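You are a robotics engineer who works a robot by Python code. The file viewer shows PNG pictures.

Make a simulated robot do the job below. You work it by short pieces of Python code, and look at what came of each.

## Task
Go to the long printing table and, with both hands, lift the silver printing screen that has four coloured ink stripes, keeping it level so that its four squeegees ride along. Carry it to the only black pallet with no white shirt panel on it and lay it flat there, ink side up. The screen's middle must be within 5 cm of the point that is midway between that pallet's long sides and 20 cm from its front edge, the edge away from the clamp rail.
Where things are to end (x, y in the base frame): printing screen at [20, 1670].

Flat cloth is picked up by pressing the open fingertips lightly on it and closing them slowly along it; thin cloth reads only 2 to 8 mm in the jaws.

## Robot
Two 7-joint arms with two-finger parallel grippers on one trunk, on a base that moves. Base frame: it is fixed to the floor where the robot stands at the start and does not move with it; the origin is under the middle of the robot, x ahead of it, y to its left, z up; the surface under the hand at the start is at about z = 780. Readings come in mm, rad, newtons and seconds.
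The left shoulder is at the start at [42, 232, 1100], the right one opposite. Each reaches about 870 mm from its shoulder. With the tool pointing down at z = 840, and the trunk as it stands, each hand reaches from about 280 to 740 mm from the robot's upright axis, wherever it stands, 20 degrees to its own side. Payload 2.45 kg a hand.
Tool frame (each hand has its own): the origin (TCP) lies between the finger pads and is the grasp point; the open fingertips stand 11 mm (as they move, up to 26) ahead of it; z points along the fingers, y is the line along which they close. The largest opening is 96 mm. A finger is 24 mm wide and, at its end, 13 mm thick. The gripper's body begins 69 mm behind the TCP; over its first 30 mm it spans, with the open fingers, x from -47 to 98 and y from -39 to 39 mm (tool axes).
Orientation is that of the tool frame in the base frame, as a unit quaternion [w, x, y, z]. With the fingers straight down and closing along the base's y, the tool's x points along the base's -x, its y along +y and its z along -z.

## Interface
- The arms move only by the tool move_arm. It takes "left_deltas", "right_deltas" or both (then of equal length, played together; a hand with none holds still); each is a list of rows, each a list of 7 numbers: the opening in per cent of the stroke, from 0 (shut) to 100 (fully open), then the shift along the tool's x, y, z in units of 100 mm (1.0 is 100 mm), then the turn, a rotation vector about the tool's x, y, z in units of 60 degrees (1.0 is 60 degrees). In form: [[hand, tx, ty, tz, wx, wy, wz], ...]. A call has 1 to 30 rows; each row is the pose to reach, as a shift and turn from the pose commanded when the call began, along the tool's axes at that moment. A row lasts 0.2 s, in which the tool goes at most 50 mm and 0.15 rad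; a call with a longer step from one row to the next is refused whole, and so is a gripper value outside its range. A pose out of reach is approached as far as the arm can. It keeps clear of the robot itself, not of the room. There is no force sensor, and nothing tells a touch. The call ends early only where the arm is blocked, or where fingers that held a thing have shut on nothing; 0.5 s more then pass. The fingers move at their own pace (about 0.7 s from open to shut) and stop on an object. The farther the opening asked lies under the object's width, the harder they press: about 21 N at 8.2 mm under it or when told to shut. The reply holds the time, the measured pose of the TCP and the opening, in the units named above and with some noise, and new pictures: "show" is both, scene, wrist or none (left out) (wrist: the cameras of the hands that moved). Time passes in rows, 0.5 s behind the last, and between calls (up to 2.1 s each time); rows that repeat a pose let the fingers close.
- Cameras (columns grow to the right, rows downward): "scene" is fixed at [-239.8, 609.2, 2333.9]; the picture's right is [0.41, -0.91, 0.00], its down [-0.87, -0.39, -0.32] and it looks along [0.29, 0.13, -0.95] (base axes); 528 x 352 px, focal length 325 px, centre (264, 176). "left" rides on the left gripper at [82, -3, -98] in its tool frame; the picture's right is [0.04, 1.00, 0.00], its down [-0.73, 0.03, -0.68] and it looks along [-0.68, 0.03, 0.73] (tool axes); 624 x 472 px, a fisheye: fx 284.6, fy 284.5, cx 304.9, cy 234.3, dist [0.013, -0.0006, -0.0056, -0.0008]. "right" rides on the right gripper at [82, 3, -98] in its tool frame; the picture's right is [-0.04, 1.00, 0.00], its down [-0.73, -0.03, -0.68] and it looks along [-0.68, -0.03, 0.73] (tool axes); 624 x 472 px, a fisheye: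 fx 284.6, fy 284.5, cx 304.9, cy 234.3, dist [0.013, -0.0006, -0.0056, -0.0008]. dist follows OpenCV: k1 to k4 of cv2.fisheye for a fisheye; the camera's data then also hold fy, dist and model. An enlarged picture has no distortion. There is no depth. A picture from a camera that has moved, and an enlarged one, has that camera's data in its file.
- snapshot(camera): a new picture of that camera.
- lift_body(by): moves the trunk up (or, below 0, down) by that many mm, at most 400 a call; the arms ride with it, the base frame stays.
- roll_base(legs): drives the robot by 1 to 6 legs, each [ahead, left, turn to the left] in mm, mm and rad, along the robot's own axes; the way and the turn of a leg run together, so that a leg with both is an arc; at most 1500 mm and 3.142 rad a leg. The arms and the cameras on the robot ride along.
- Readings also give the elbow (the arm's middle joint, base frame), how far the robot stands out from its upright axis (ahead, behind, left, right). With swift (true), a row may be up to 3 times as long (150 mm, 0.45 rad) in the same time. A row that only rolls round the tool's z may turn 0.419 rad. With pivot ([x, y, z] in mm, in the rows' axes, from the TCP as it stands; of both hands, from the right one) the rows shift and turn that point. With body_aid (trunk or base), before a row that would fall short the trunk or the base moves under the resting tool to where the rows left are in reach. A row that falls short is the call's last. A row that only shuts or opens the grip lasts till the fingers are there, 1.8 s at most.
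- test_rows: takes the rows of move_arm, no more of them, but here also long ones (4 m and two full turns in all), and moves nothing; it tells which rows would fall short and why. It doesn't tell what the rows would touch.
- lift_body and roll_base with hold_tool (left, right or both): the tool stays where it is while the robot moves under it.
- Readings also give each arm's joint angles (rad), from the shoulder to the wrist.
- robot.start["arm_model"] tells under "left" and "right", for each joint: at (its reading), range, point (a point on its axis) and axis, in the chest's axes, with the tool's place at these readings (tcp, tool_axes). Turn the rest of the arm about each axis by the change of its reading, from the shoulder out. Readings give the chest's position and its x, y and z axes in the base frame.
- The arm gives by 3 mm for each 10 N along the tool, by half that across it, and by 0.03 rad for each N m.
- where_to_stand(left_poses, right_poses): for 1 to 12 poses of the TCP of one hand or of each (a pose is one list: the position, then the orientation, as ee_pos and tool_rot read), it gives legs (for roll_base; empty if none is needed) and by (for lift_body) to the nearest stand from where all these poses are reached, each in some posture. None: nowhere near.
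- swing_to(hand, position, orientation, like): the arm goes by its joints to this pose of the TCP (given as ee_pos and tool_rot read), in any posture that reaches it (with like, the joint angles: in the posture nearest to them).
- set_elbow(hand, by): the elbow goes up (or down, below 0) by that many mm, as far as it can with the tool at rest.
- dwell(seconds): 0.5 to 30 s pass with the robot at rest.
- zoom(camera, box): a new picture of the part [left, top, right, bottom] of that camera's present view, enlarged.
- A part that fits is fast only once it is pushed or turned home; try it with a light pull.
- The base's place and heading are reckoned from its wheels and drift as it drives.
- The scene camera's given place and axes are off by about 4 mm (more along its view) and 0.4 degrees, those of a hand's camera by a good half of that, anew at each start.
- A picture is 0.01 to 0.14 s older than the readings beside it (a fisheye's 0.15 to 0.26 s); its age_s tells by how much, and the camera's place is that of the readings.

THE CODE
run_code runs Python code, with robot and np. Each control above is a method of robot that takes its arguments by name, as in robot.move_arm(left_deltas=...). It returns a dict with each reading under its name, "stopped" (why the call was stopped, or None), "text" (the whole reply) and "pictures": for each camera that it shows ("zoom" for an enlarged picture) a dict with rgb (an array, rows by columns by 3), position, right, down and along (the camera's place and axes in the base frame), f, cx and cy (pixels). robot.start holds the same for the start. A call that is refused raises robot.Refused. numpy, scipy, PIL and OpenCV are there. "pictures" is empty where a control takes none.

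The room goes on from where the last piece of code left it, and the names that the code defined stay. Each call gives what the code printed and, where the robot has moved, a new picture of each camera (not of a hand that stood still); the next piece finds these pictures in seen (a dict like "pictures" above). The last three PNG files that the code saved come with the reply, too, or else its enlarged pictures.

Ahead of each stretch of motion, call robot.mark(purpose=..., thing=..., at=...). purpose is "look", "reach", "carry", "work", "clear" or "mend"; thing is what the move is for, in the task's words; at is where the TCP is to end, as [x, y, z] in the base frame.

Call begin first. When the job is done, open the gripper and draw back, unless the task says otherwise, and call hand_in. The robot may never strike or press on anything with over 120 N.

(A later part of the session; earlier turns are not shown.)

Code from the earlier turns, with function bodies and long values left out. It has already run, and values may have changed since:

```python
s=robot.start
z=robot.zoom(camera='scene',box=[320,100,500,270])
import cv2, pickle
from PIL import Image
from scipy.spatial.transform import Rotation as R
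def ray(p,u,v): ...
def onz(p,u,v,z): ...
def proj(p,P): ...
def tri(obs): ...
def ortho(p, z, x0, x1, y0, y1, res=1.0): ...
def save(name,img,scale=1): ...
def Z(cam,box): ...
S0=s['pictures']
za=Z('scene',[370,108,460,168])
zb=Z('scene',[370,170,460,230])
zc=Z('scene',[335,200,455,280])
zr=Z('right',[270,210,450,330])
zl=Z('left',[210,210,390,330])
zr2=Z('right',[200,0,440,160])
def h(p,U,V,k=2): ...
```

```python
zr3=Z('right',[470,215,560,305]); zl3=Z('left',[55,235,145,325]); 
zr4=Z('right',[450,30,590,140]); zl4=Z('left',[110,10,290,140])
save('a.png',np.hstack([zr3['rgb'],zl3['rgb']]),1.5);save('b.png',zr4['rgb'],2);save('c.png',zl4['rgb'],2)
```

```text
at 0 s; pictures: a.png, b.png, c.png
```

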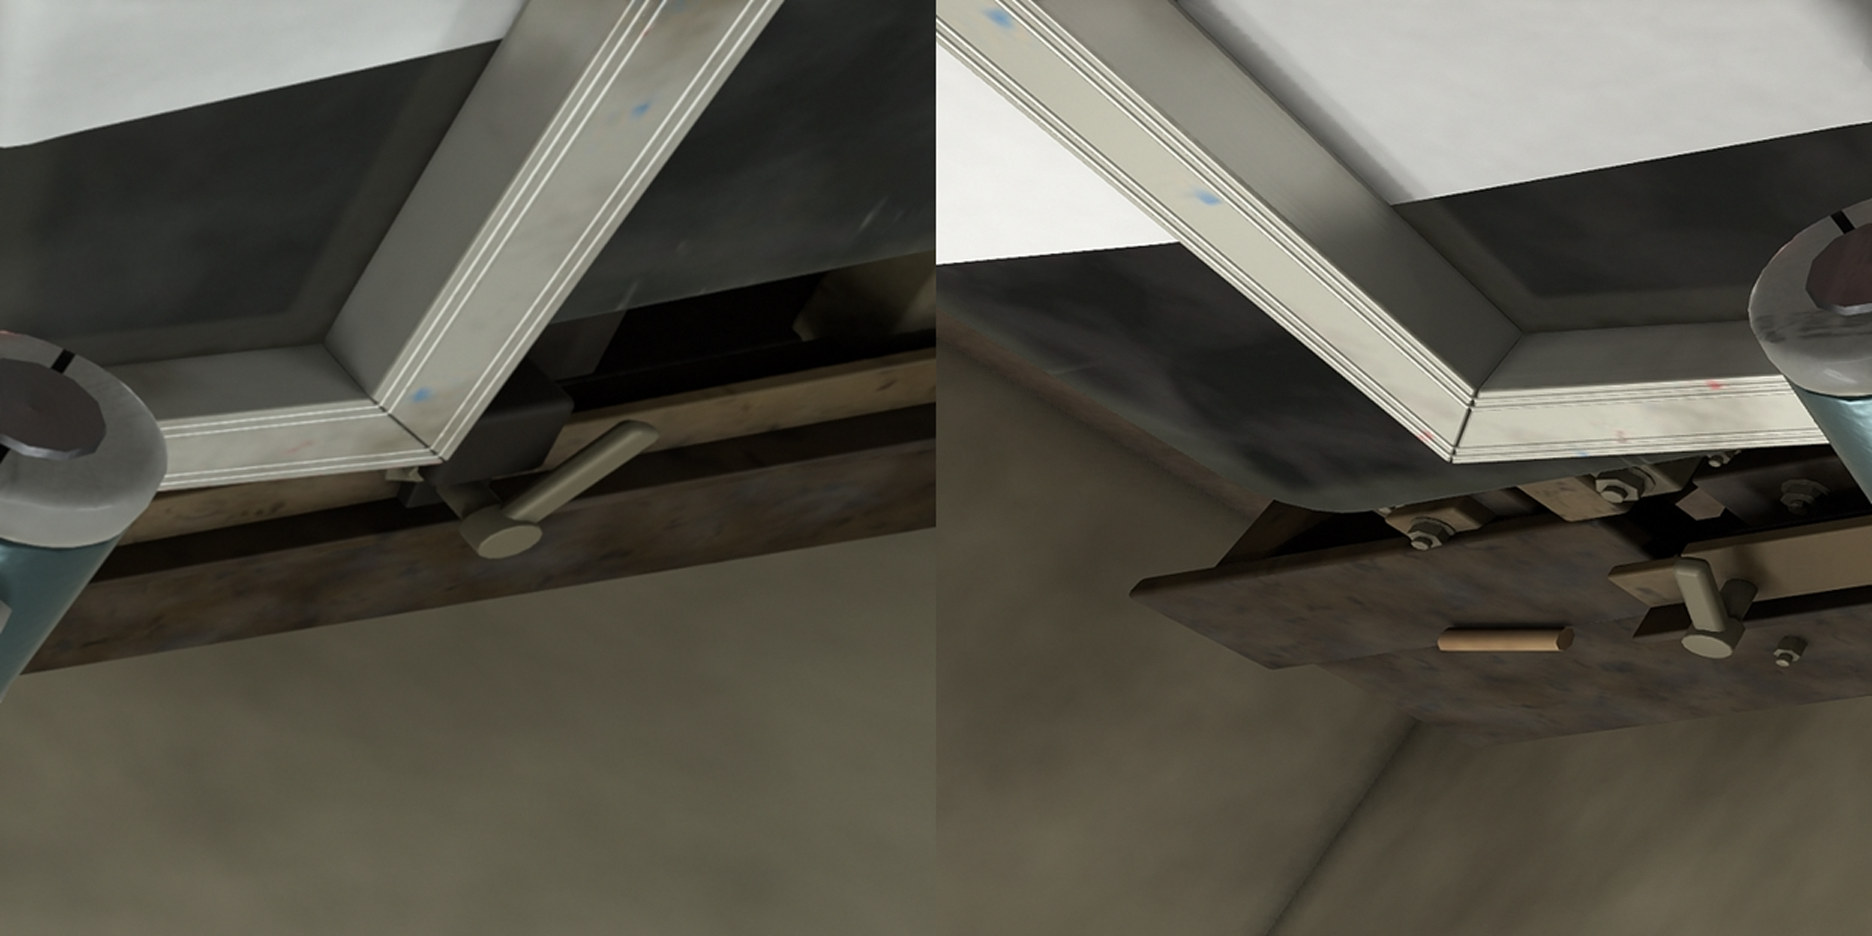

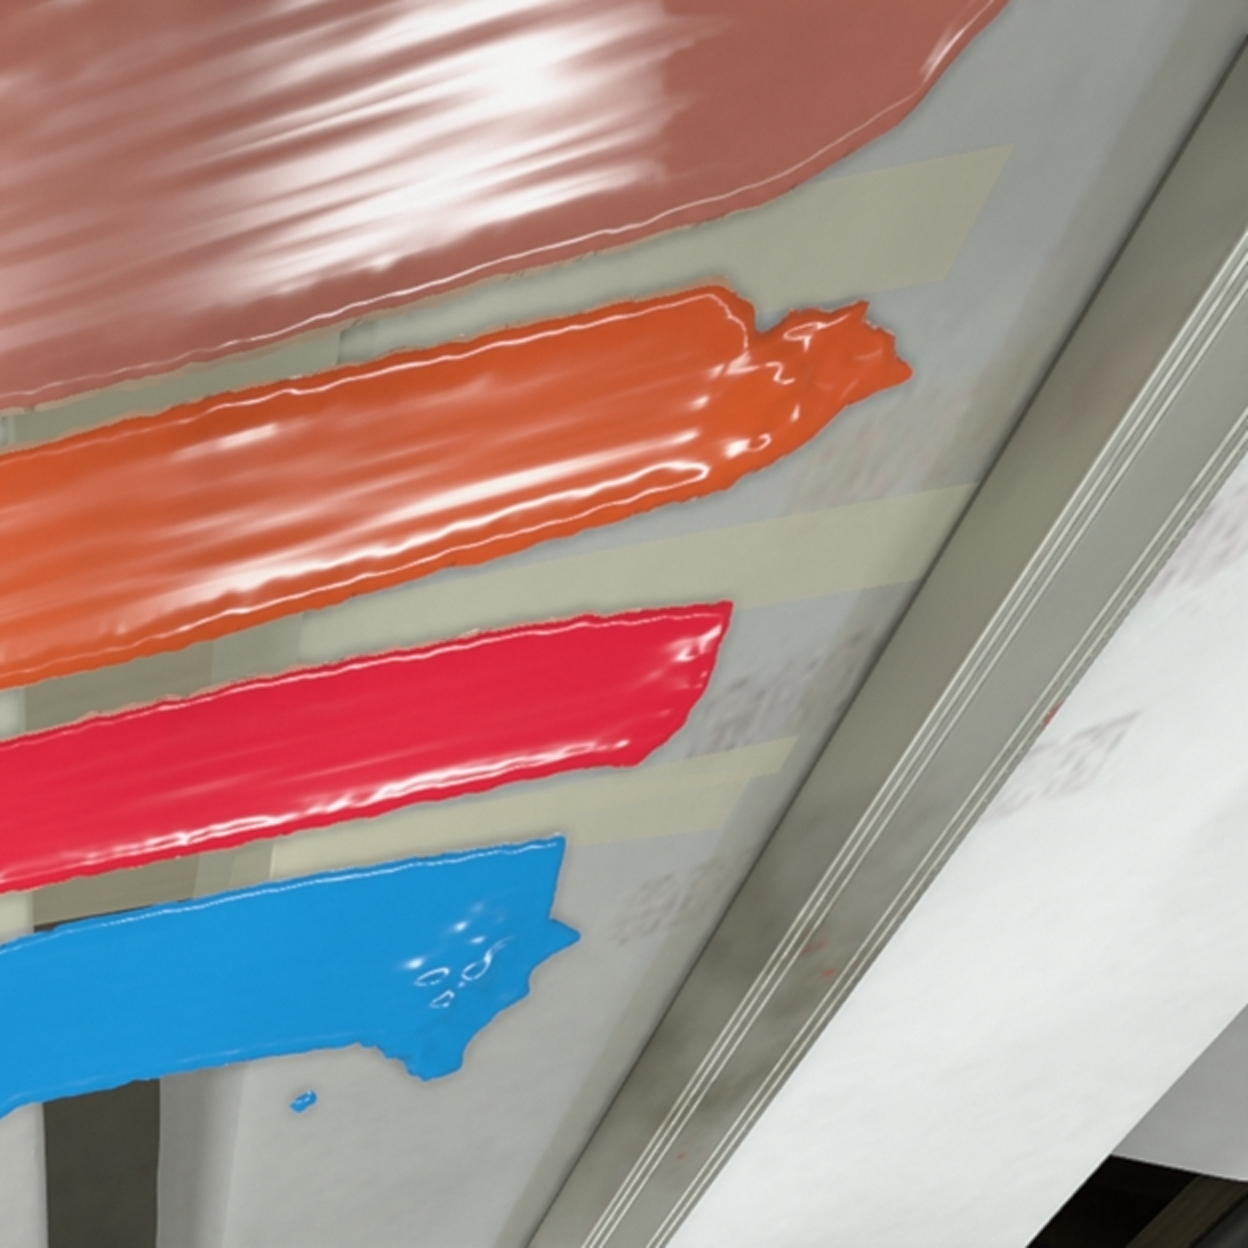

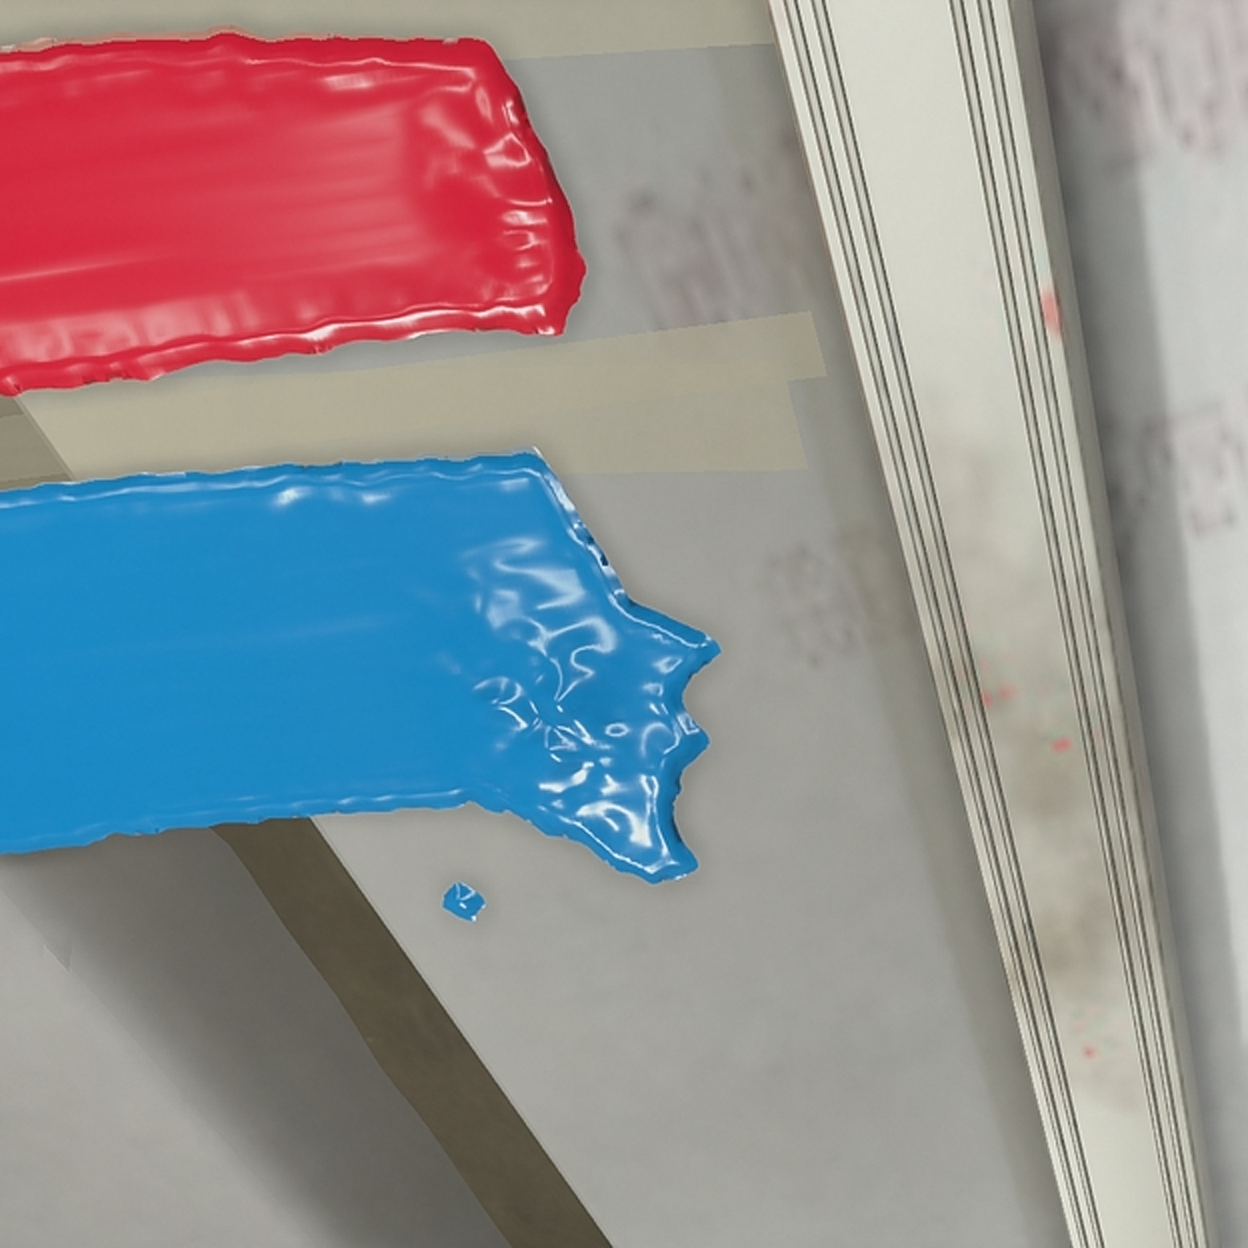

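```python
pts={
'FRo':[h(zr,264,751),h(zl3,1451-936,462,1.5),h(za,993,367)],
'FRi':[h(zr,369,667),h(zl3,1476-936,392,1.5),h(za,902,416)],
'FRib':[h(zr,368,603),h(zl3,1522-936,333,1.5),h(za,874,436)],
'FLo':[h(zr3,442,461,1.5),h(zl,635,695),h(za,7,107)],
'FLi':[h(zr3,372,399,1.5),h(zl,470,614)],
'blue1':[h(zr,276,455),h(zl3,1208-936,198,1.5),h(za,907,601)],
'blue2':[h(zr,237,260),h(zl3,1000-936,18,1.5)],
'red1':[h(zr,647,645),h(zl3,1714-936,385,1.5),h(za,728,362)],
'knobR':[h(zr,344,957),h(zl3,1707-936,644,1.5),h(za,1005,118)],
'knobL':[h(zr3,510,540,1.5),h(zl,813,798)],
'blue3':[h(zr3,421,395,1.5),h(zl,528,613)],
'blue4':[h(zr3,640,108,1.5),h(zl,486,274)],
'dot':[h(zr4,303,1101),h(zl4,464,901),h(zb,213,140)],
'tip':[h(zr4,580,937),h(zl4,720,650),h(zb,17,175)],
'bcorner':[h(zr4,565,835),h(zl4,537,448),h(zb,52,254)],
'redL':[h(zr4,829,972),h(zl4,1062,745)],
'redL2':[h(zr4,682,1156),h(zl4,1090,1052)],
'tape':[h(zr4,797,737),h(zl4,811,311)],
}
X={}
for k,o in pts.items():
    X[k],r=tri(o[:2]); print(k,X[k],np.round(r,1), (onz(*o[2],X[k][2])-X[k]) if len(o)>2 else '')
```

```text
FRo [805.8  22.8 800.9] [0.2 0.2] [  5.8 -22.7   0. ]
FRi [766.2  53.1 801.6] [0.3 0.3] [  5.4 -21.8  -0. ]
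FRib [764.8  54.1 779.7] [0.2 0.2] [  6.8 -22.2   0. ]
FLo [746.8 456.1 803.1] [0. 0.] [  9.6 -19.3   0. ]
FLi [715.3 416.3 804.6] [0. 0.] 
blue1 [681.8  28.8 801.3] [0.7 0.7] [  5.3 -20.9   0. ]
blue2 [619.8  21.4 801.3] [1. 1.] 
red1 [758.3 129.2 802.6] [0.3 0.3] [  7.1 -21.3   0. ]
knobR [929.8  47.3 798.4] [0.4 0.4] [  7.4 -23.9  -0. ]
knobL [790.7 504.7 801.8] [0.2 0.2] 
blue3 [714.3 429.9 804.6] [0.1 0.1] 
blue4 [610.  422.6 804.6] [0.8 0.8] 
dot [452.5 257.4 781.1] [1.9 1.9] [  6.3 -16.8   0. ]
tip [404.  329.4 781.7] [2.4 2.4] [  5.6 -17.2   0. ]
bcorner [376.2 304.2 781.4] [1.9 1.9] [  6.2 -16.4   0. ]
redL [414.3 400.5 804.4] [2.1 2.1] 
redL2 [472.  400.9 804.7] [1.7 1.7] 
tape [356.6 359.2 781.7] [2. 2.]
at 0 s; pictures: none, as the robot has not moved
```

```python
zd=Z('scene',[45,75,165,195]); ze=Z('scene',[305,225,425,352]); zf=Z('scene',[0,150,330,352])
save('a.png',zd['rgb'],2.5);save('b.png',ze['rgb'],2.5);save('c.png',zf['rgb'],2.5)
```

```text
at 0 s; pictures: a.png, b.png, c.png
```

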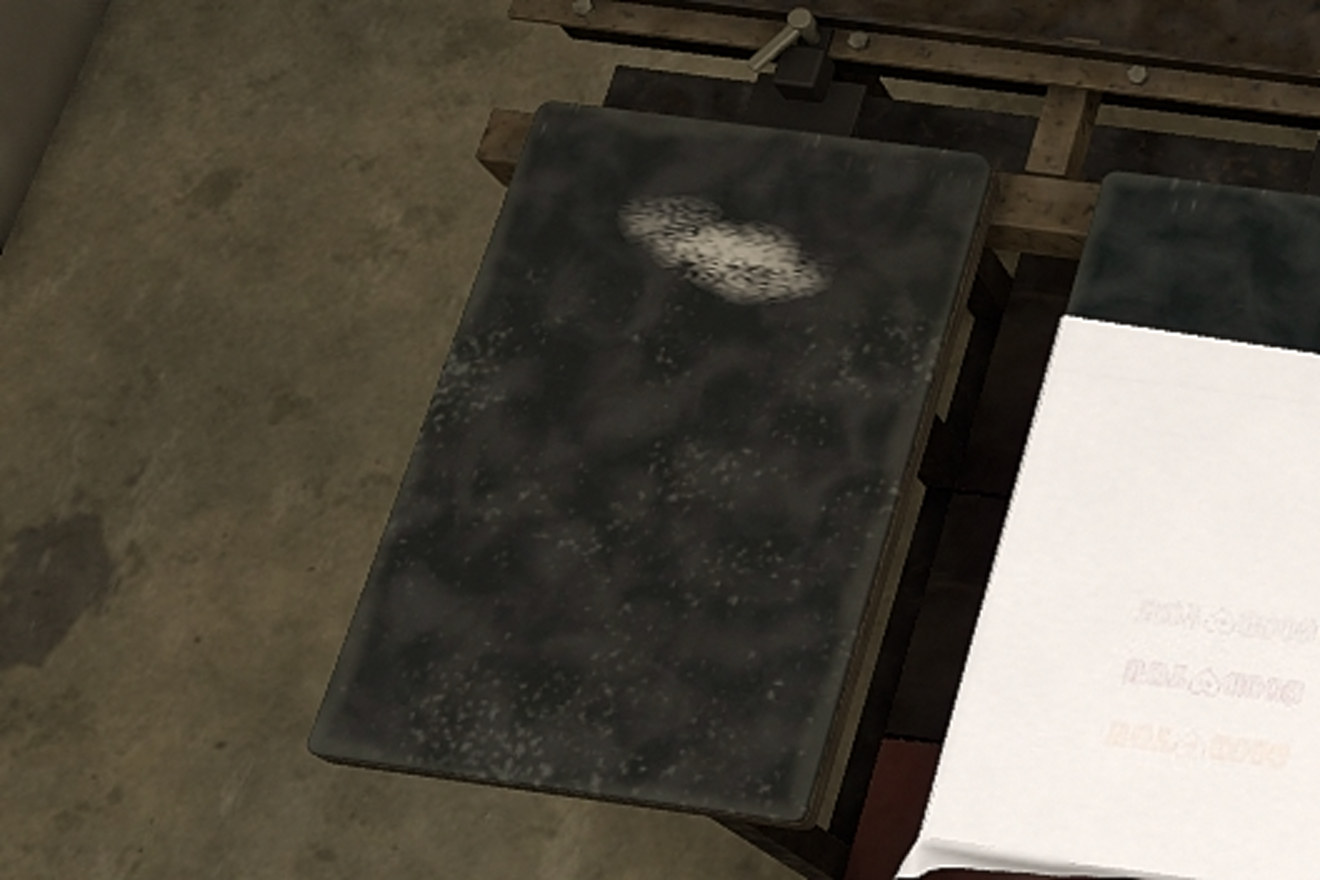

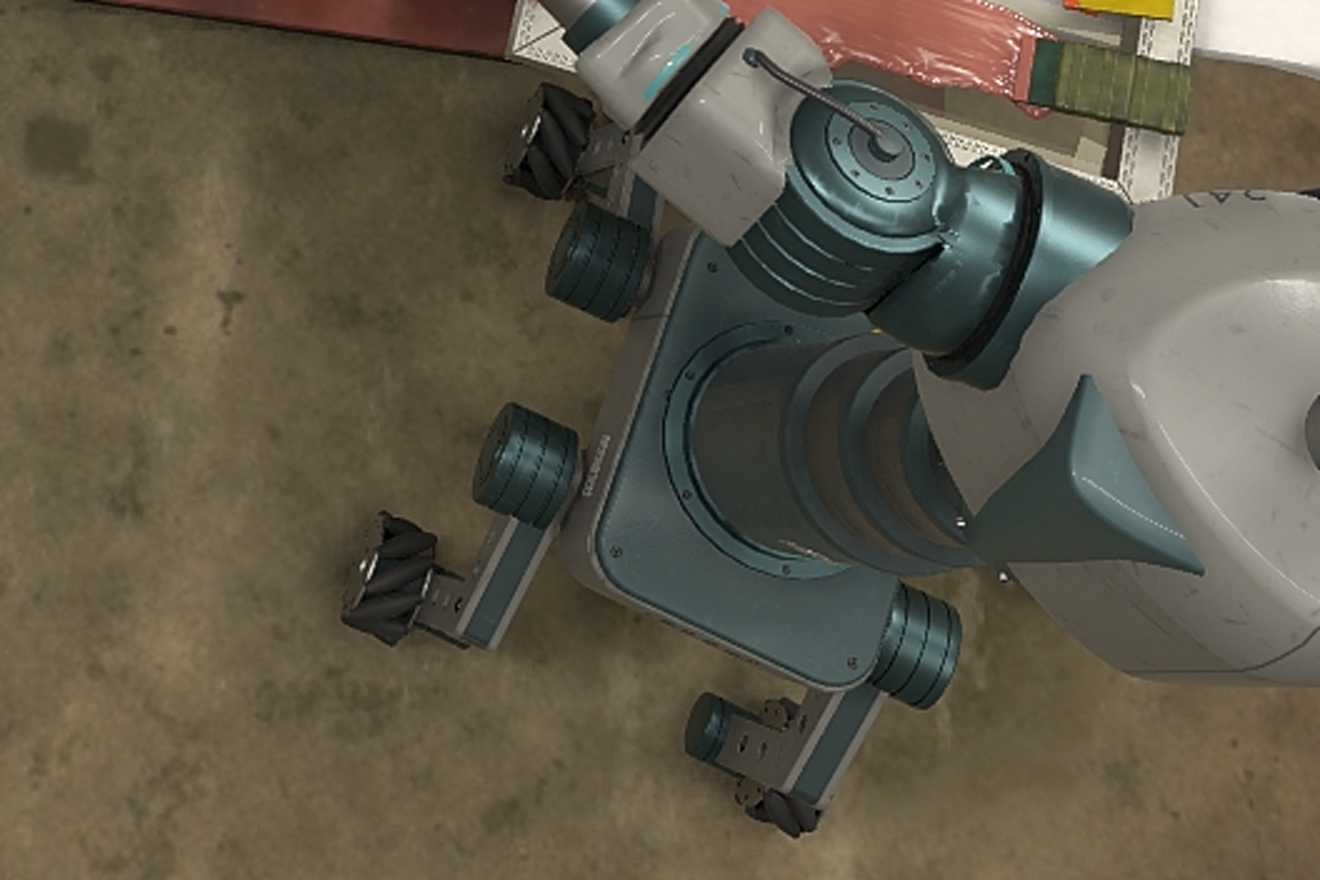

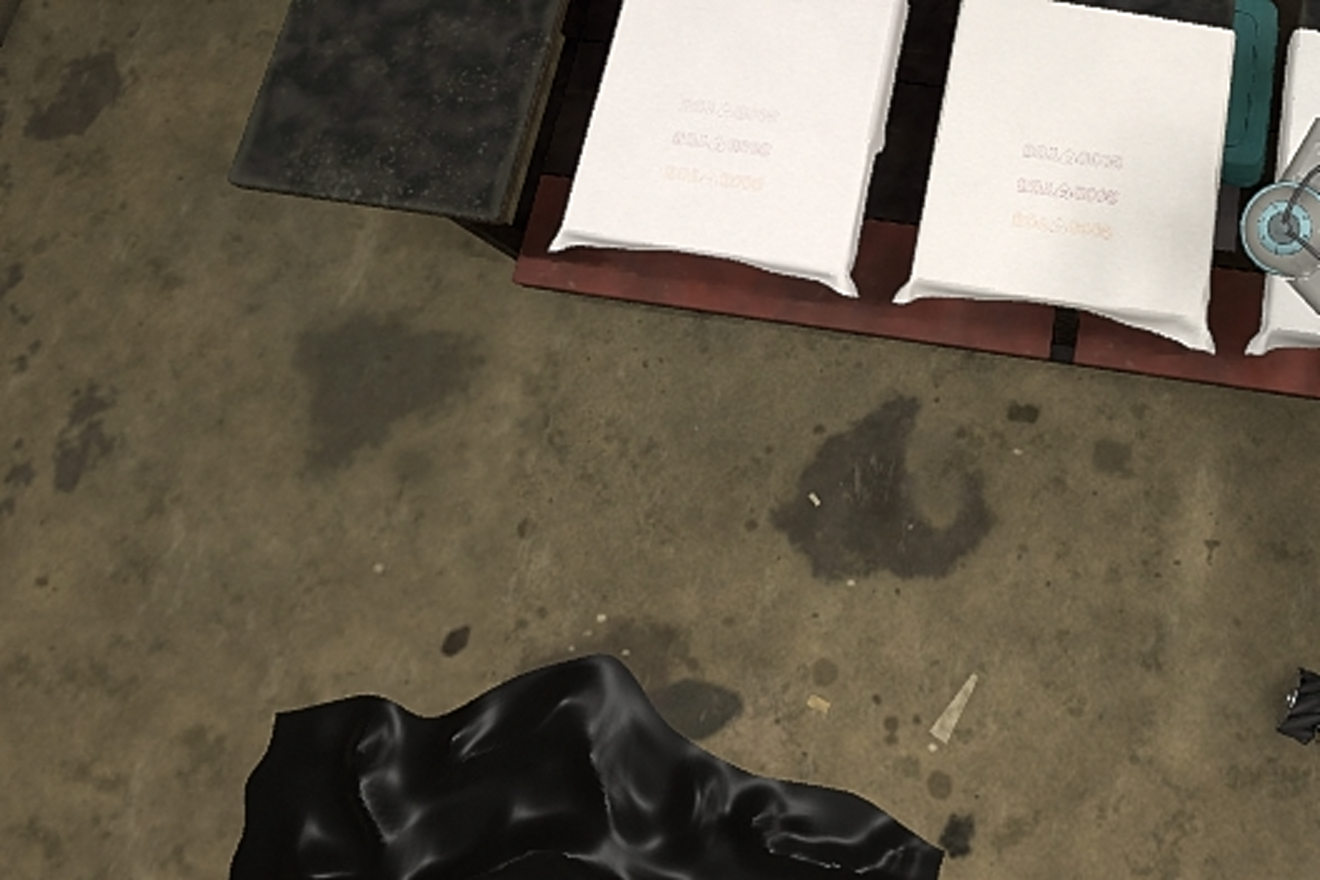

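```python
from scipy.optimize import least_squares
def camid(p):
    P=np.array(p['position'])
    return 0 if P[2]>2000 else (1 if P[1]<200 else 2)
def corr(p,c):
    q=dict(p); Rm=R.from_rotvec(c[3:]).as_matrix()
    q['position']=np.array(p['position'])+c[:3]
    for k in('right','down','along'): q[k]=Rm@np.array(p[k])
    return q
names=list(pts)
top=['FRo','FRi','FLo','FLi','blue1','blue2','red1','blue3','blue4','redL','redL2']
mesh=['dot','tip','bcorner','tape','FRib']
def res(x):
    C=x[:18].reshape(3,6); P=x[20:].reshape(-1,3); r=[]
    for n,Pk in zip(names,P):
        for p,u,v in pts[n]:
            r+=list((proj(corr(p,C[camid(p)]),Pk)[0]-[u,v])/1.0)
        if n in top: r.append((Pk[2]-x[18])/0.7)
        if n in mesh: r.append((Pk[2]-x[19])/0.7)
    r+=list(C[0,:3]/[4,4,7])+list(C[0,3:]/np.radians(.4))
    for i in(1,2): r+=list(C[i,:3]/2.4)+list(C[i,3:]/np.radians(.25))
    return np.array(r)
x0=np.r_[np.zeros(18),803,781,np.concatenate([X[n] for n in names])]
sol=least_squares(res,x0,x_scale=np.r_[np.tile([1,1,1,.001,.001,.001],3),np.ones(len(x0)-18)])
C=sol.x[:18].reshape(3,6);print(sol.cost,sol.x[18:20]);print(C[:,:3],np.degrees(C[:,3:]).round(2).tolist())
XP=dict(zip(names,sol.x[20:].reshape(-1,3)))
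for n in names: print(n,XP[n])
zt=sol.x[18]
def sc(p,U,V,k,z_): 
    _,u,v=h(p,U,V,k); return onz(corr(p,C[camid(p)]),u,v,z_)
NL=sc(zc,75,288,2,zt);print('NL',NL, 'NRi',sc(zc,846,452,2,zt))
pal=[sc(zd,*uv,2.5,779) for uv in[(541,99),(992,155),(808,819),(304,755)]]
print(np.array(pal))
for i in range(4): 
    d=pal[(i+1)%4]-pal[i];print(np.linalg.norm(d),np.degrees(np.arctan2(d[1],d[0])))
fm=(pal[2]+pal[3])/2;bm=(pal[0]+pal[1])/2;u_=(bm-fm)/np.linalg.norm(bm-fm)
print('target',fm+200*u_,np.degrees(np.arctan2(u_[1],u_[0])))
for a,b in((XP['FLo'],NL),(XP['FLo'],XP['FRo'])):
    d=a-b;print(np.linalg.norm(d),np.degrees(np.arctan2(d[1],d[0])))
print('centre',(NL+XP['FRo'])/2)
full=robot.snapshot(camera='scene')['pictures']['scene']
for n,z_ in(('a',0),('b',779)):
    im=ortho(corr(full,C[0]),z_,-1300,1300,-700,2900,3).copy()
    for x in range(-1000,1301,500):
        cv2.line(im,(0,int((1300-x)/3)),(1200,int((1300-x)/3)),(0,255,0),1);cv2.putText(im,str(x),(2,int((1300-x)/3)),0,.5,(0,255,0))
    for y in range(-500,2901,500):
        cv2.line(im,(int((2900-y)/3),0),(int((2900-y)/3),900),(0,255,0),1);cv2.putText(im,str(y),(int((2900-y)/3),14),0,.5,(0,255,0))
    save(n+'.png',im)
```

```text
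8.58084310723644 [803.5 781.4]
[[ 0.1  1.   0. ]
 [ 2.   0.1 -0.8]
 [-2.  -0.5  0.8]] [[0.36, 0.21, 0.39], [-0.03, -0.02, -0.13], [0.03, -0.17, -0.13]]
FRo [803.4  21.9 803.2]
FRi [764.3  51.9 803.6]
FRib [763.3  52.8 781.5]
FLo [749.2 454.7 802.7]
FLi [717.7 415.  803.7]
blue1 [680.   28.1 803.4]
blue2 [618.3  20.8 803.4]
red1 [757.6 127.4 803.8]
knobR [927.9  45.7 800.3]
knobL [794.4 504.2 800.6]
blue3 [716.8 428.7 803.6]
blue4 [612.1 421.5 803.5]
dot [453.  256.4 781.3]
tip [404.8 328.6 781.5]
bcorner [376.7 303.4 781.3]
redL [415.3 399.8 803.6]
redL2 [473.3 400.  803.6]
tape [357.2 358.6 781.3]
NL [118.7 376.6 803.5] NRi [203.7 -18.1 803.5]
[[ 295.1 1935.4  779. ]
 [ 393.1 1597.4  779. ]
 [-108.2 1444.9  779. ]
 [-212.1 1787.2  779. ]]
351.9808660116636 -73.82968755636554
524.0322604048669 -163.07916752983127
357.7121246251045 106.88259035195281
528.4353949299393 16.296141047063852
target [  31.5 1673.2  779. ] 16.60718000699959
635.3227503921235 7.0585097982965515
436.19963169504695 97.13616897660624
centre [461.1 199.2 803.3]
at 0 s; pictures: a.png, b.png
```

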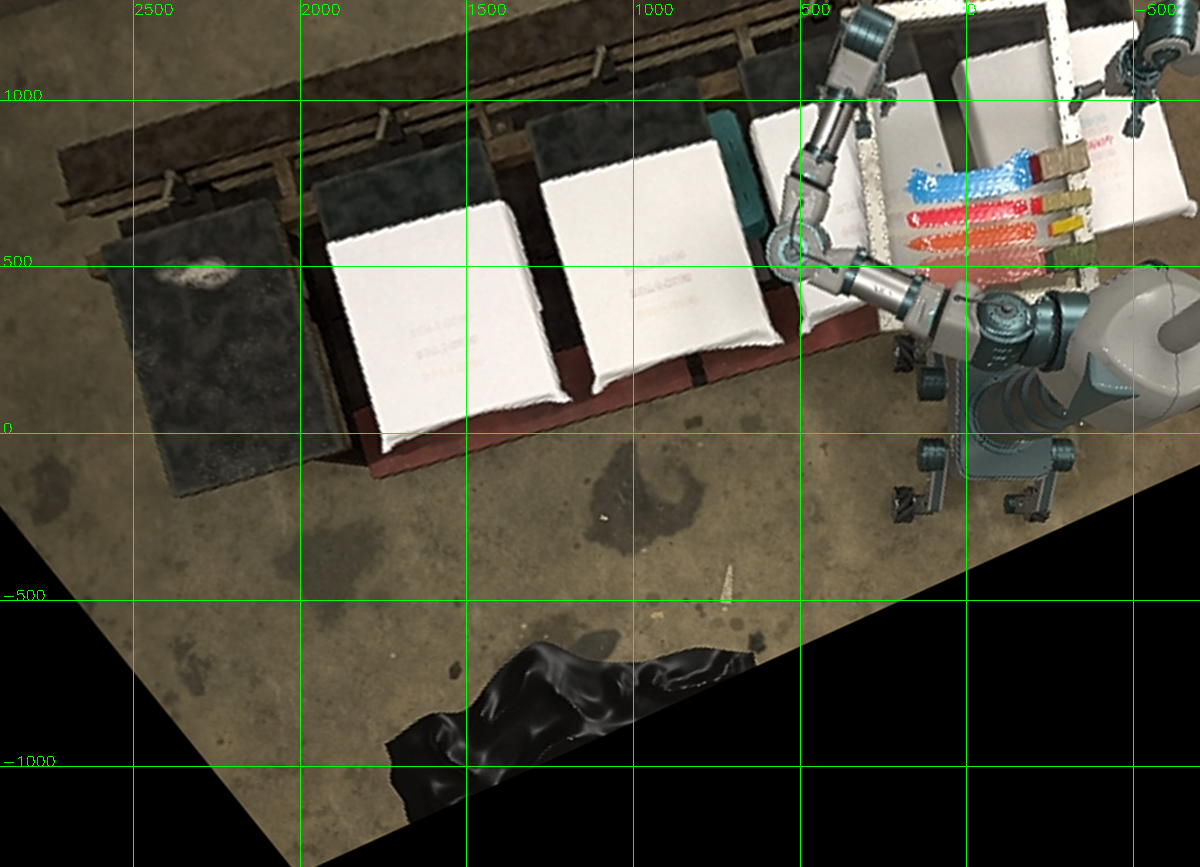

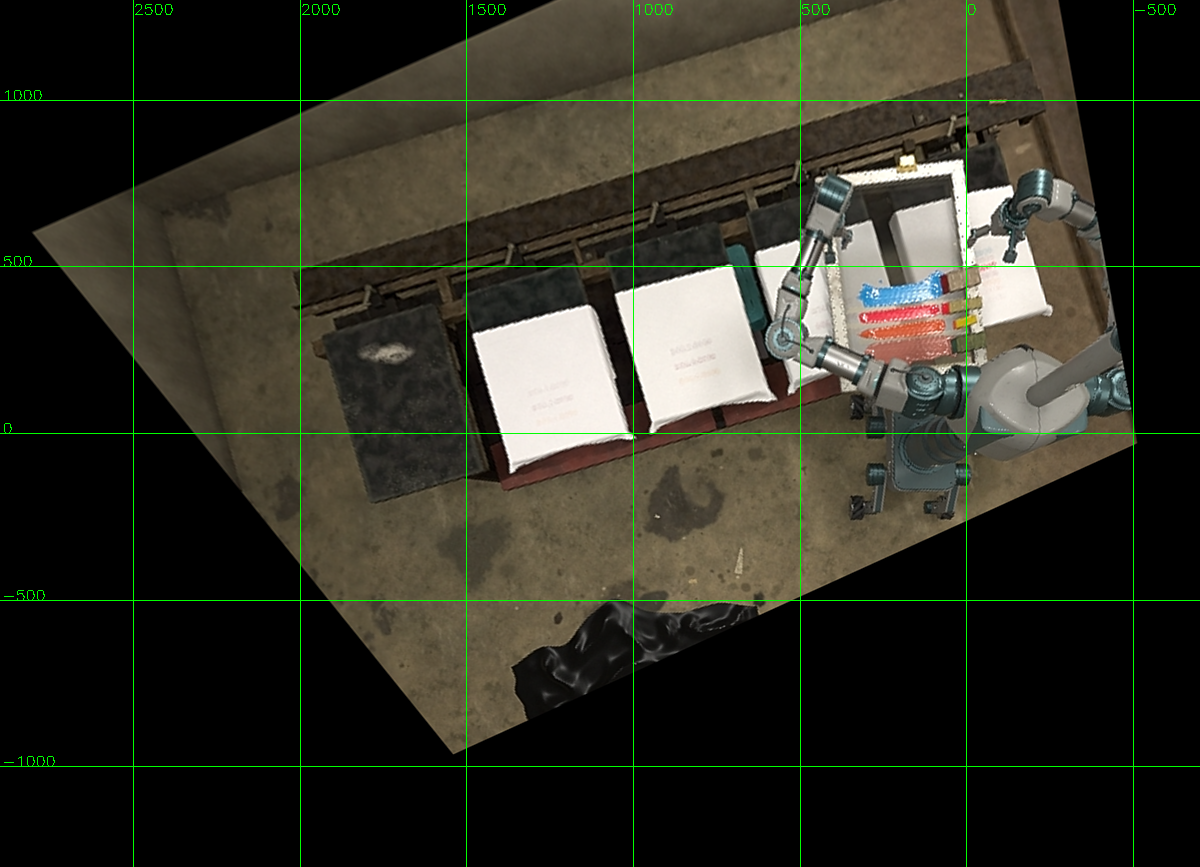

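```python
zg=Z('scene',[45,270,245,352]); zh=Z('left',[400,0,540,180]); zi=Z('scene',[250,120,350,240])
def gam(im,g=0.55): return (255*(im/255.)**g).astype(np.uint8)
save('a.png',gam(zg['rgb']),2.5);save('b.png',gam(zh['rgb']),2);save('c.png',gam(zi['rgb']),2.5)
```

```text
at 0 s; pictures: a.png, b.png, c.png
```

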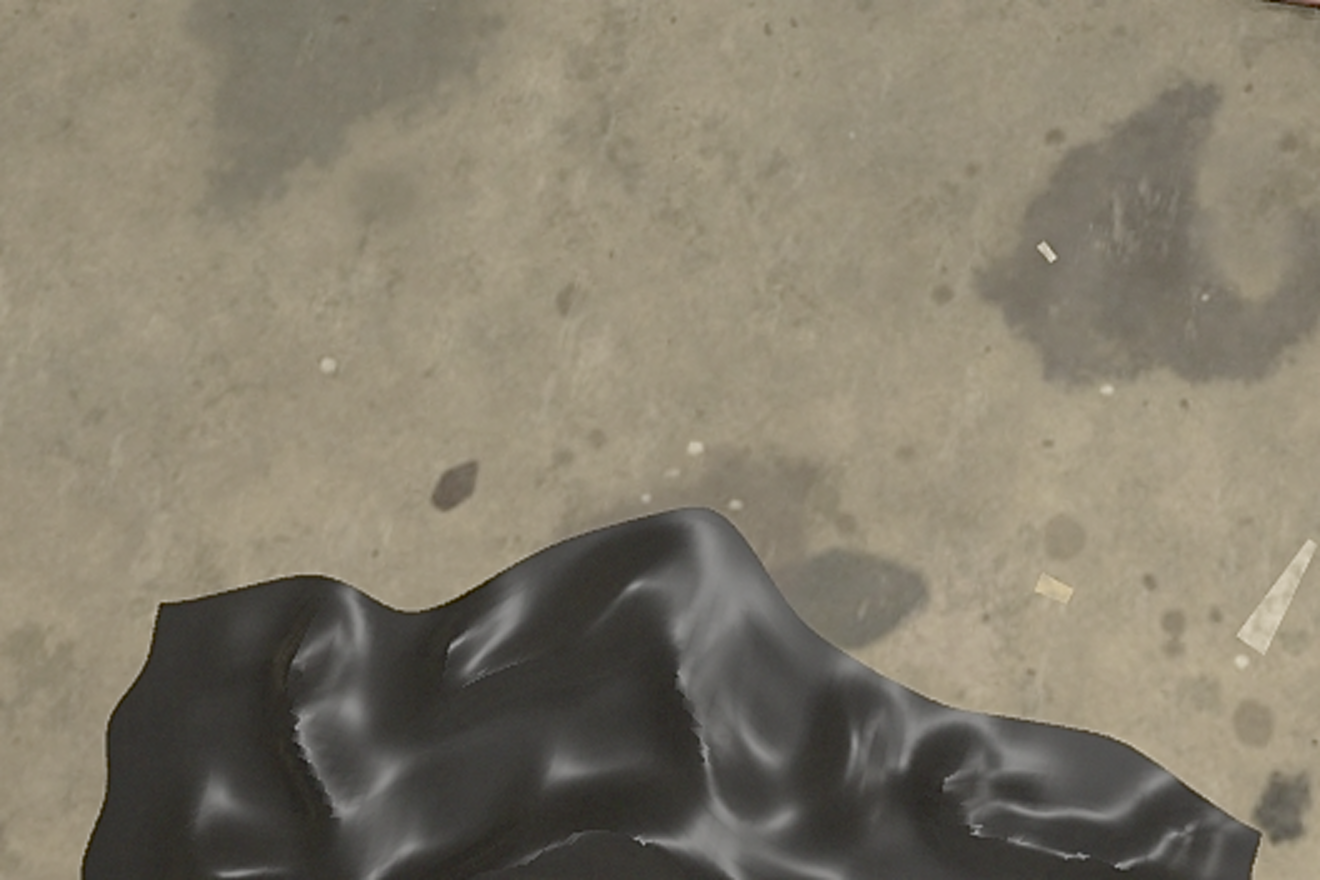

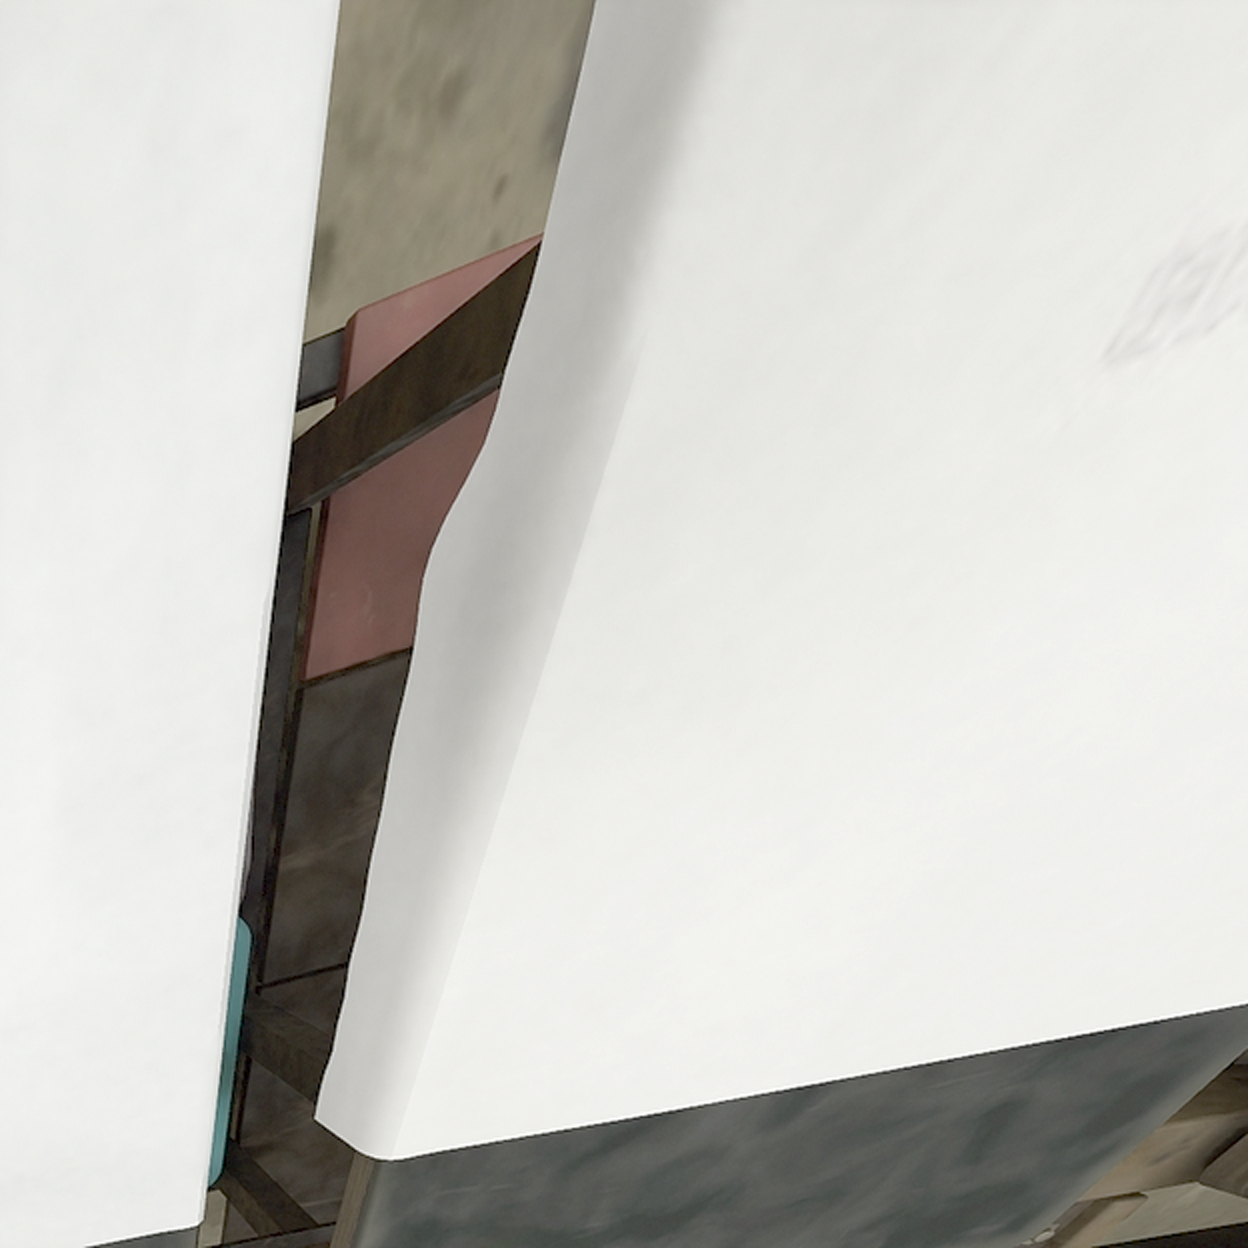

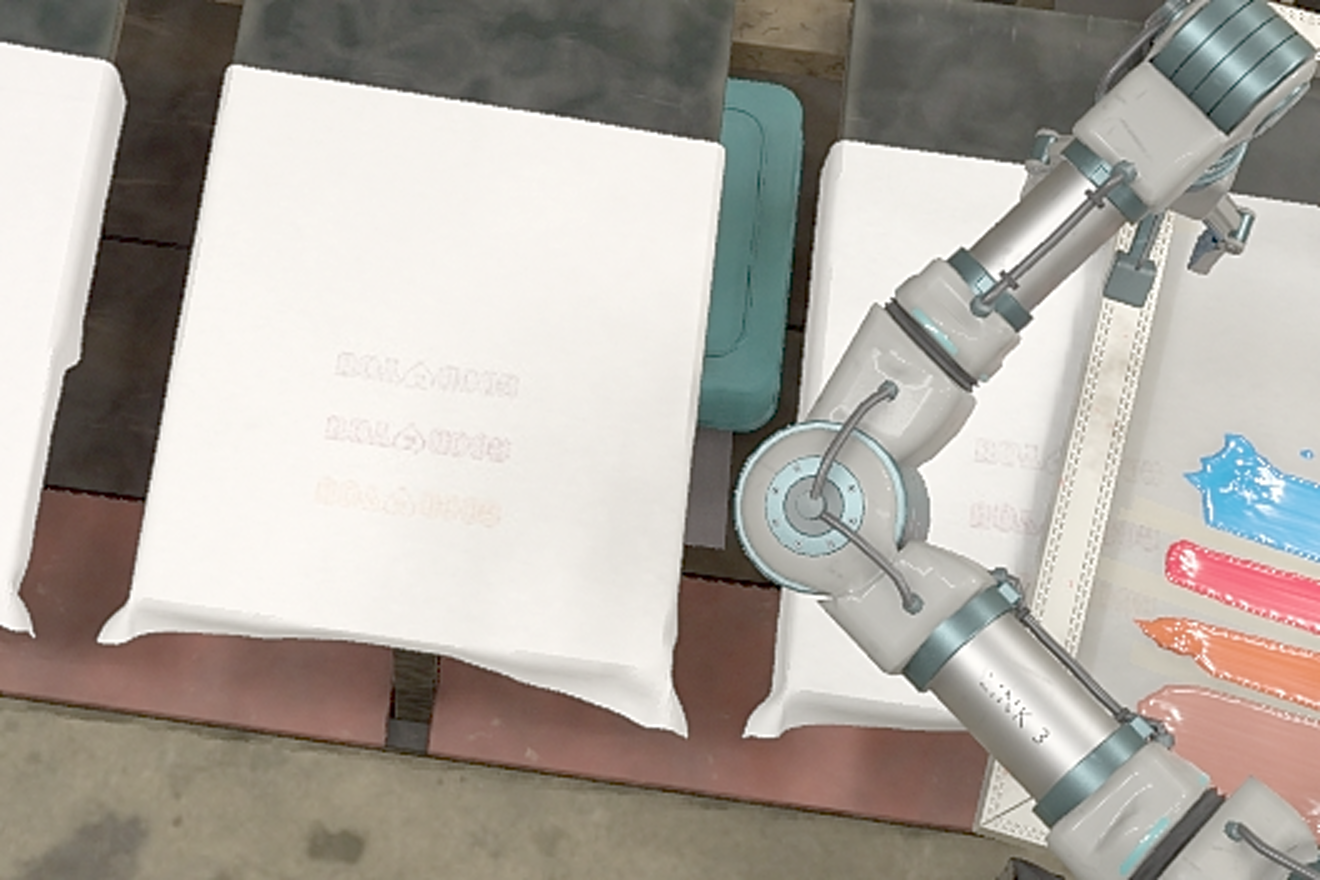

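```python
def hc(p,U,V,k=2):
    _,u,v=h(p,U,V,k); return (corr(p,C[camid(p)]),u,v)
th=np.radians(16.6); n_=np.array([np.cos(th),np.sin(th),0]); t_=np.array([-np.sin(th),np.cos(th),0])
def nt(P): return np.array([P@n_,P@t_,P[2]])
P,r=tri([hc(zh,352,312),hc(zi,386,745,2.5)]);print(P,r,nt(P))
zs=P[2]
for uv in[(514,282),(1320,396),(1050,358)]: print('shelf',nt(sc(zf,*uv,2.5,zs)))
print('leg',nt(sc(zi,410,722,2.5,zs)))
for z_ in(0,200,500,800):
    print(z_,[nt(sc(zg,*uv,2.5,z_))[:2] for uv in[(160,603),(315,575),(700,507),(1110,737),(1261,832)]])
print('pallet',[nt(p) for p in pal])
print('cloth tips',[nt(sc(zi,*uv,2.5,740)) for uv in[(100,642),(687,737),(745,737)]],[nt(sc(zf,*uv,2.5,740)) for uv in[(550,250),(857,296)]])
print('wheels',[sc(ze,*uv,2.5,50) for uv in[(528,135),(364,568),(545,85),(590,100),(343,622),(392,644),(812,836)]])
print('scr',nt(NL),nt(XP['FLo']),nt(XP['FRo']))
print('clamp',[nt(sc(zd,*uv,2.5,800)) for uv in[(776,82),(817,86),(799,20),(754,67)]])
print('brass',[sc(za,*uv,2,820) for uv in[(590,200),(679,222)]])
print('wall',[nt(sc(full,*uv,1,0)) for uv in[(55,15),(0,135),(490,62),(499,160)]])
```

```text
[109.3 795.3 197.4] [np.float64(1.1889313885529238), np.float64(1.1889313885528037)] [332.  730.9 197.4]
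shelf [ 340.4 1648.9  197.4]
shelf [331.1 286.9 197.4]
shelf [333.8 733.3 197.4]
leg [356.6 713.  197.4]
0 [array([-393.6, 1937.2]), array([-346.7, 1789.2]), array([-230.2, 1417.1]), array([-383.7,  961.4]), array([-446.8,  799.4])]
200 [array([-364.6, 1827.2]), array([-321.7, 1691.9]), array([-215.2, 1351.6]), array([-355.6,  935. ]), array([-413.2,  786.9])]
500 [array([-321.1, 1662.1]), array([-284.3, 1545.9]), array([-192.8, 1253.4]), array([-313.4,  895.4]), array([-362.9,  768.1])]
800 [array([-277.7, 1497.1]), array([-246.8, 1399.9]), array([-170.3, 1155.3]), array([-271.2,  855.8]), array([-312.6,  749.3])]
pallet [array([ 835.8, 1770.5,  779. ]), array([ 833.1, 1418.5,  779. ]), array([ 309.1, 1415.6,  779. ]), array([ 307.3, 1773.3,  779. ])]
cloth tips [array([278.3, 915. , 740. ]), array([266.9, 511.8, 740. ]), array([272.1, 473.1, 740. ])] [array([ 286.6, 1361.7,  740. ]), array([280.1, 963.6, 740. ])]
wheels [array([226. , 219.2,  50. ]), array([-216. ,  222.8,   50. ]), array([279.7, 220.5,  50. ]), array([284.1, 174.5,  50. ]), array([-267.9,  223.7,   50. ]), array([-266.7,  175.3,   50. ]), array([-259.3, -228.8,   50. ])]
scr [221.4 327.  803.5] [847.9 221.7 802.7] [ 776.2 -208.6  803.2]
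clamp [array([ 861.2, 1584.5,  800. ]), array([ 861.8, 1553. ,  800. ]), array([ 916.4, 1582.1,  800. ]), array([ 871.7, 1604.5,  800. ])]
brass [array([798.9, 208.6, 820. ]), array([804.4, 170.1, 820. ])]
wall [array([1991.8, 2872.2,    0. ]), array([ 774.2, 2901. ,    0. ]), array([1983.3, -992.8,    0. ]), array([1080.6, -988.1,    0. ])]
at 0 s; pictures: none, as the robot has not moved
```

```python
ps=np.radians(7.1); es=np.array([np.cos(ps),np.sin(ps),0]); el=np.array([-np.sin(ps),np.cos(ps),0])
c0=(NL+XP['FRo'])/2; c0[2]=0
def sl(P): return np.array([(P-c0)@es,(P-c0)@el,P[2]])
for n in('FRo','FRi','FLo','FLi'): print(n,sl(XP[n]))
P,r=tri([hc(zb,922,298),hc(zr2,390,998)]);print('sq far outer',sl(P),r)
P,r=tri([hc(zb,911,435),hc(zr2,309,768)]);print('sq near outer',sl(P),r)
P,r=tri([hc(zb,687,272),hc(zr2,678,902)]);print('sq far inner',sl(P),r)
for z_ in (804,815,830): print(z_,[sl(sc(zr2,*uv,2,z_)) for uv in[(390,1000),(510,962),(678,905)]])
print('right bar edges',[sl(sc(zr2,*uv,2,zt)) for uv in[(394,1005),(512,970),(455,1245),(555,1245)]])
print('left bar edges',[sl(sc(zl4,*uv,2,zt)) for uv in[(768,2),(1012,2),(1065,1245),(1205,1245)]])
print('ink',sl(sc(zr2,748,934,2,781)),sl(sc(zr2,677,905,2,781)))
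print('torso front',[sc(ze,1230,190,2.5,z_) for z_ in(1050,1100,1150,1200)])
def quat(Rm):
    q=R.from_matrix(Rm).as_quat(); return [q[3],q[0],q[1],q[2]]
def rot(q): return R.from_quat([q[1],q[2],q[3],q[0]]).as_matrix()
def down(yaw): return R.from_euler('z',yaw).as_matrix()@np.diag([-1.,1,-1])
def row(p0,R0,p,Rm,g): return [float(g)]+list(R0.T@(np.array(p)-p0)/100)+list(R.from_matrix(R0.T@Rm).as_rotvec()/np.radians(60))
gL=c0-65*es+200.5*el+[0,0,809]; gR=c0+28*es-200.5*el+[0,0,809]
print(gL,gR)
pL,RL=np.array(s['left_ee_pos']),rot(s['left_tool_rot']);pR,RR=np.array(s['right_ee_pos']),rot(s['right_tool_rot'])
Rg=down(ps)
t=robot.test_rows(left_deltas=[row(pL,RL,gL+[0,0,dz],Rg,65) for dz in(70,0,80)],right_deltas=[row(pR,RR,gR+[0,0,dz],Rg,65) for dz in(70,0,80)])
print(t['text'])
cT=503*n_+1594*t_;print(cT)
fL=cT-65*n_+200.5*t_+[0,0,809];fR=cT+28*n_-200.5*t_+[0,0,809]
w=robot.where_to_stand(left_poses=[list(fL)+quat(down(th))],right_poses=[list(fR)+quat(down(th))]);print(w)
```

```text
FRo [ 317.8 -218.3  803.2]
FRi [ 282.7 -183.7  803.6]
FLo [317.5 217.9 802.7]
FLi [281.4 182.4 803.7]
sq far outer [  -2.9 -214.6  828.8] [np.float64(0.6626250857685859), np.float64(0.6626250857685569)]
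sq near outer [ -58.4 -220.7  822.4] [np.float64(0.1797785849815088), np.float64(0.1797785849815815)]
sq far inner [  -6.4 -134.1  799.7] [np.float64(0.7223419657825514), np.float64(0.7223419657825233)]
804 [array([   6.4, -219.8,  804. ]), array([   1.4, -183.1,  804. ]), array([  -6.3, -134.4,  804. ])]
815 [array([   2.2, -217.6,  815. ]), array([  -2.7, -182.2,  815. ]), array([ -10.1, -135.3,  815. ])]
830 [array([  -3.5, -214.6,  830. ]), array([  -8.2, -180.9,  830. ]), array([ -15.2, -136.5,  830. ])]
right bar edges [array([   8.3, -219.2,  803.5]), array([   3.9, -182.9,  803.5]), array([  95.3, -219.7,  803.5]), array([ 101. , -185. ,  803.5])]
left bar edges [array([-111.3,  182.5,  803.5]), array([-108.3,  217.8,  803.5]), array([ 83.6, 181. , 803.5]), array([ 86.7, 216.9, 803.5])]
ink [  13.4 -112.2  781. ] [   1.5 -132.9  781. ]
torso front [array([ 154.,   26., 1050.]), array([ 138.6,   48.8, 1100. ]), array([ 123.3,   71.5, 1150. ]), array([ 108. ,   94.3, 1200. ])]
[371.8 390.2 809. ] [513.6   3.7 809. ]
every row is in reach
[  26.6 1671.3    0. ]
{'stopped': None, 'text': 'legs: [[-375.0, 1200.0, 0.0], [0.0, 0.0, 0.524]]\nby: -200.0', 'legs': [[-375.0, 1200.0, 0.0], [0.0, 0.0, 0.524]], 'by': -200.0, 'pictures': {}}
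at 0 s; pictures: scene
```

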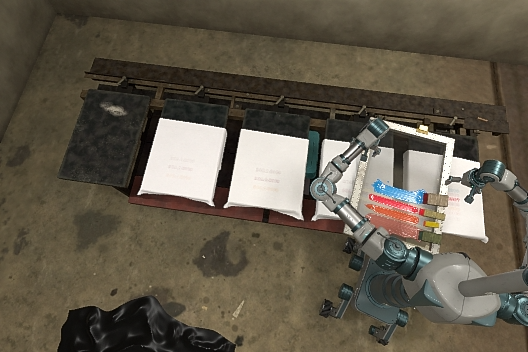

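```python
from scipy.spatial.transform import Slerp
gL=c0-62*es+200*el+[0,0,809]; gR=c0+26*es-201*el+[0,0,809]
cmd={'left':[pL.copy(),down(0)],'right':[pR.copy(),down(0)]}
def sm(x): x=np.clip(x,0,1); return x*x*(3-2*x)
def play(paths,show='both'):
    kw={}
    for hd,pl in paths.items():
        kw[hd+'_deltas']=[row(*cmd[hd],p,Rm,g) for p,Rm,g in pl]
    r=robot.move_arm(show=show,**kw)
    for hd,pl in paths.items(): cmd[hd]=[np.array(pl[-1][0],float),pl[-1][1]]
    print(r['stopped']);print(r['text']);return r
def appr(p0,p1,N):
    out=[]
    for i in range(1,N+1):
        a=sm(i/N*1.2);b=sm(i/N)
        p=p0+(p1-p0)*[a,a,b]
        out.append((p,down(ps*a),100-35*a))
    return out
robot.mark(purpose='reach',thing='printing screen',at=[float(v) for v in gR])
r1=play({'left':appr(pL,gL+[0,0,42],8),'right':appr(pR,gR+[0,0,42],8)})
```

```text
None
t: 2.7
left_ee_pos: [371.7, 389.0, 852.5]
left_tool_rot: [0.001, -0.063, 0.998, -0.002]
left_finger_gap: 63.2
left_joint angles: [1.014, 1.443, -0.988, 2.169, 1.463, -1.548, 0.829]
left_elbow: [107.1, 571.3, 1072.1]
right_ee_pos: [508.5, -0.5, 851.1]
right_tool_rot: [-0.001, -0.061, 0.998, -0.001]
right_finger_gap: 63.7
right_joint angles: [1.518, 0.267, -1.475, 1.527, 1.417, -1.616, 1.129]
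right_elbow: [376.5, -294.0, 1050.1]
left joints allow a turn about the tool's z of: [3.84, -2.094]
right joints allow a turn about the tool's z of: [1.92, -4.014]
trunk travel left (down, up): [-269.0, 298.0]
robot x, y, heading: [-0.4, -3.0, -0.002]
stands out: [558.0, 276.0, 644.0, 356.0]
chest position: [26.2, 3.2, 1102.0]
chest axes: [[0.9942, -0.0002, -0.108], [0.0, 1.0, -0.0024], [0.108, 0.0024, 0.9941]]
at 3 s; pictures: scene, right, left
```

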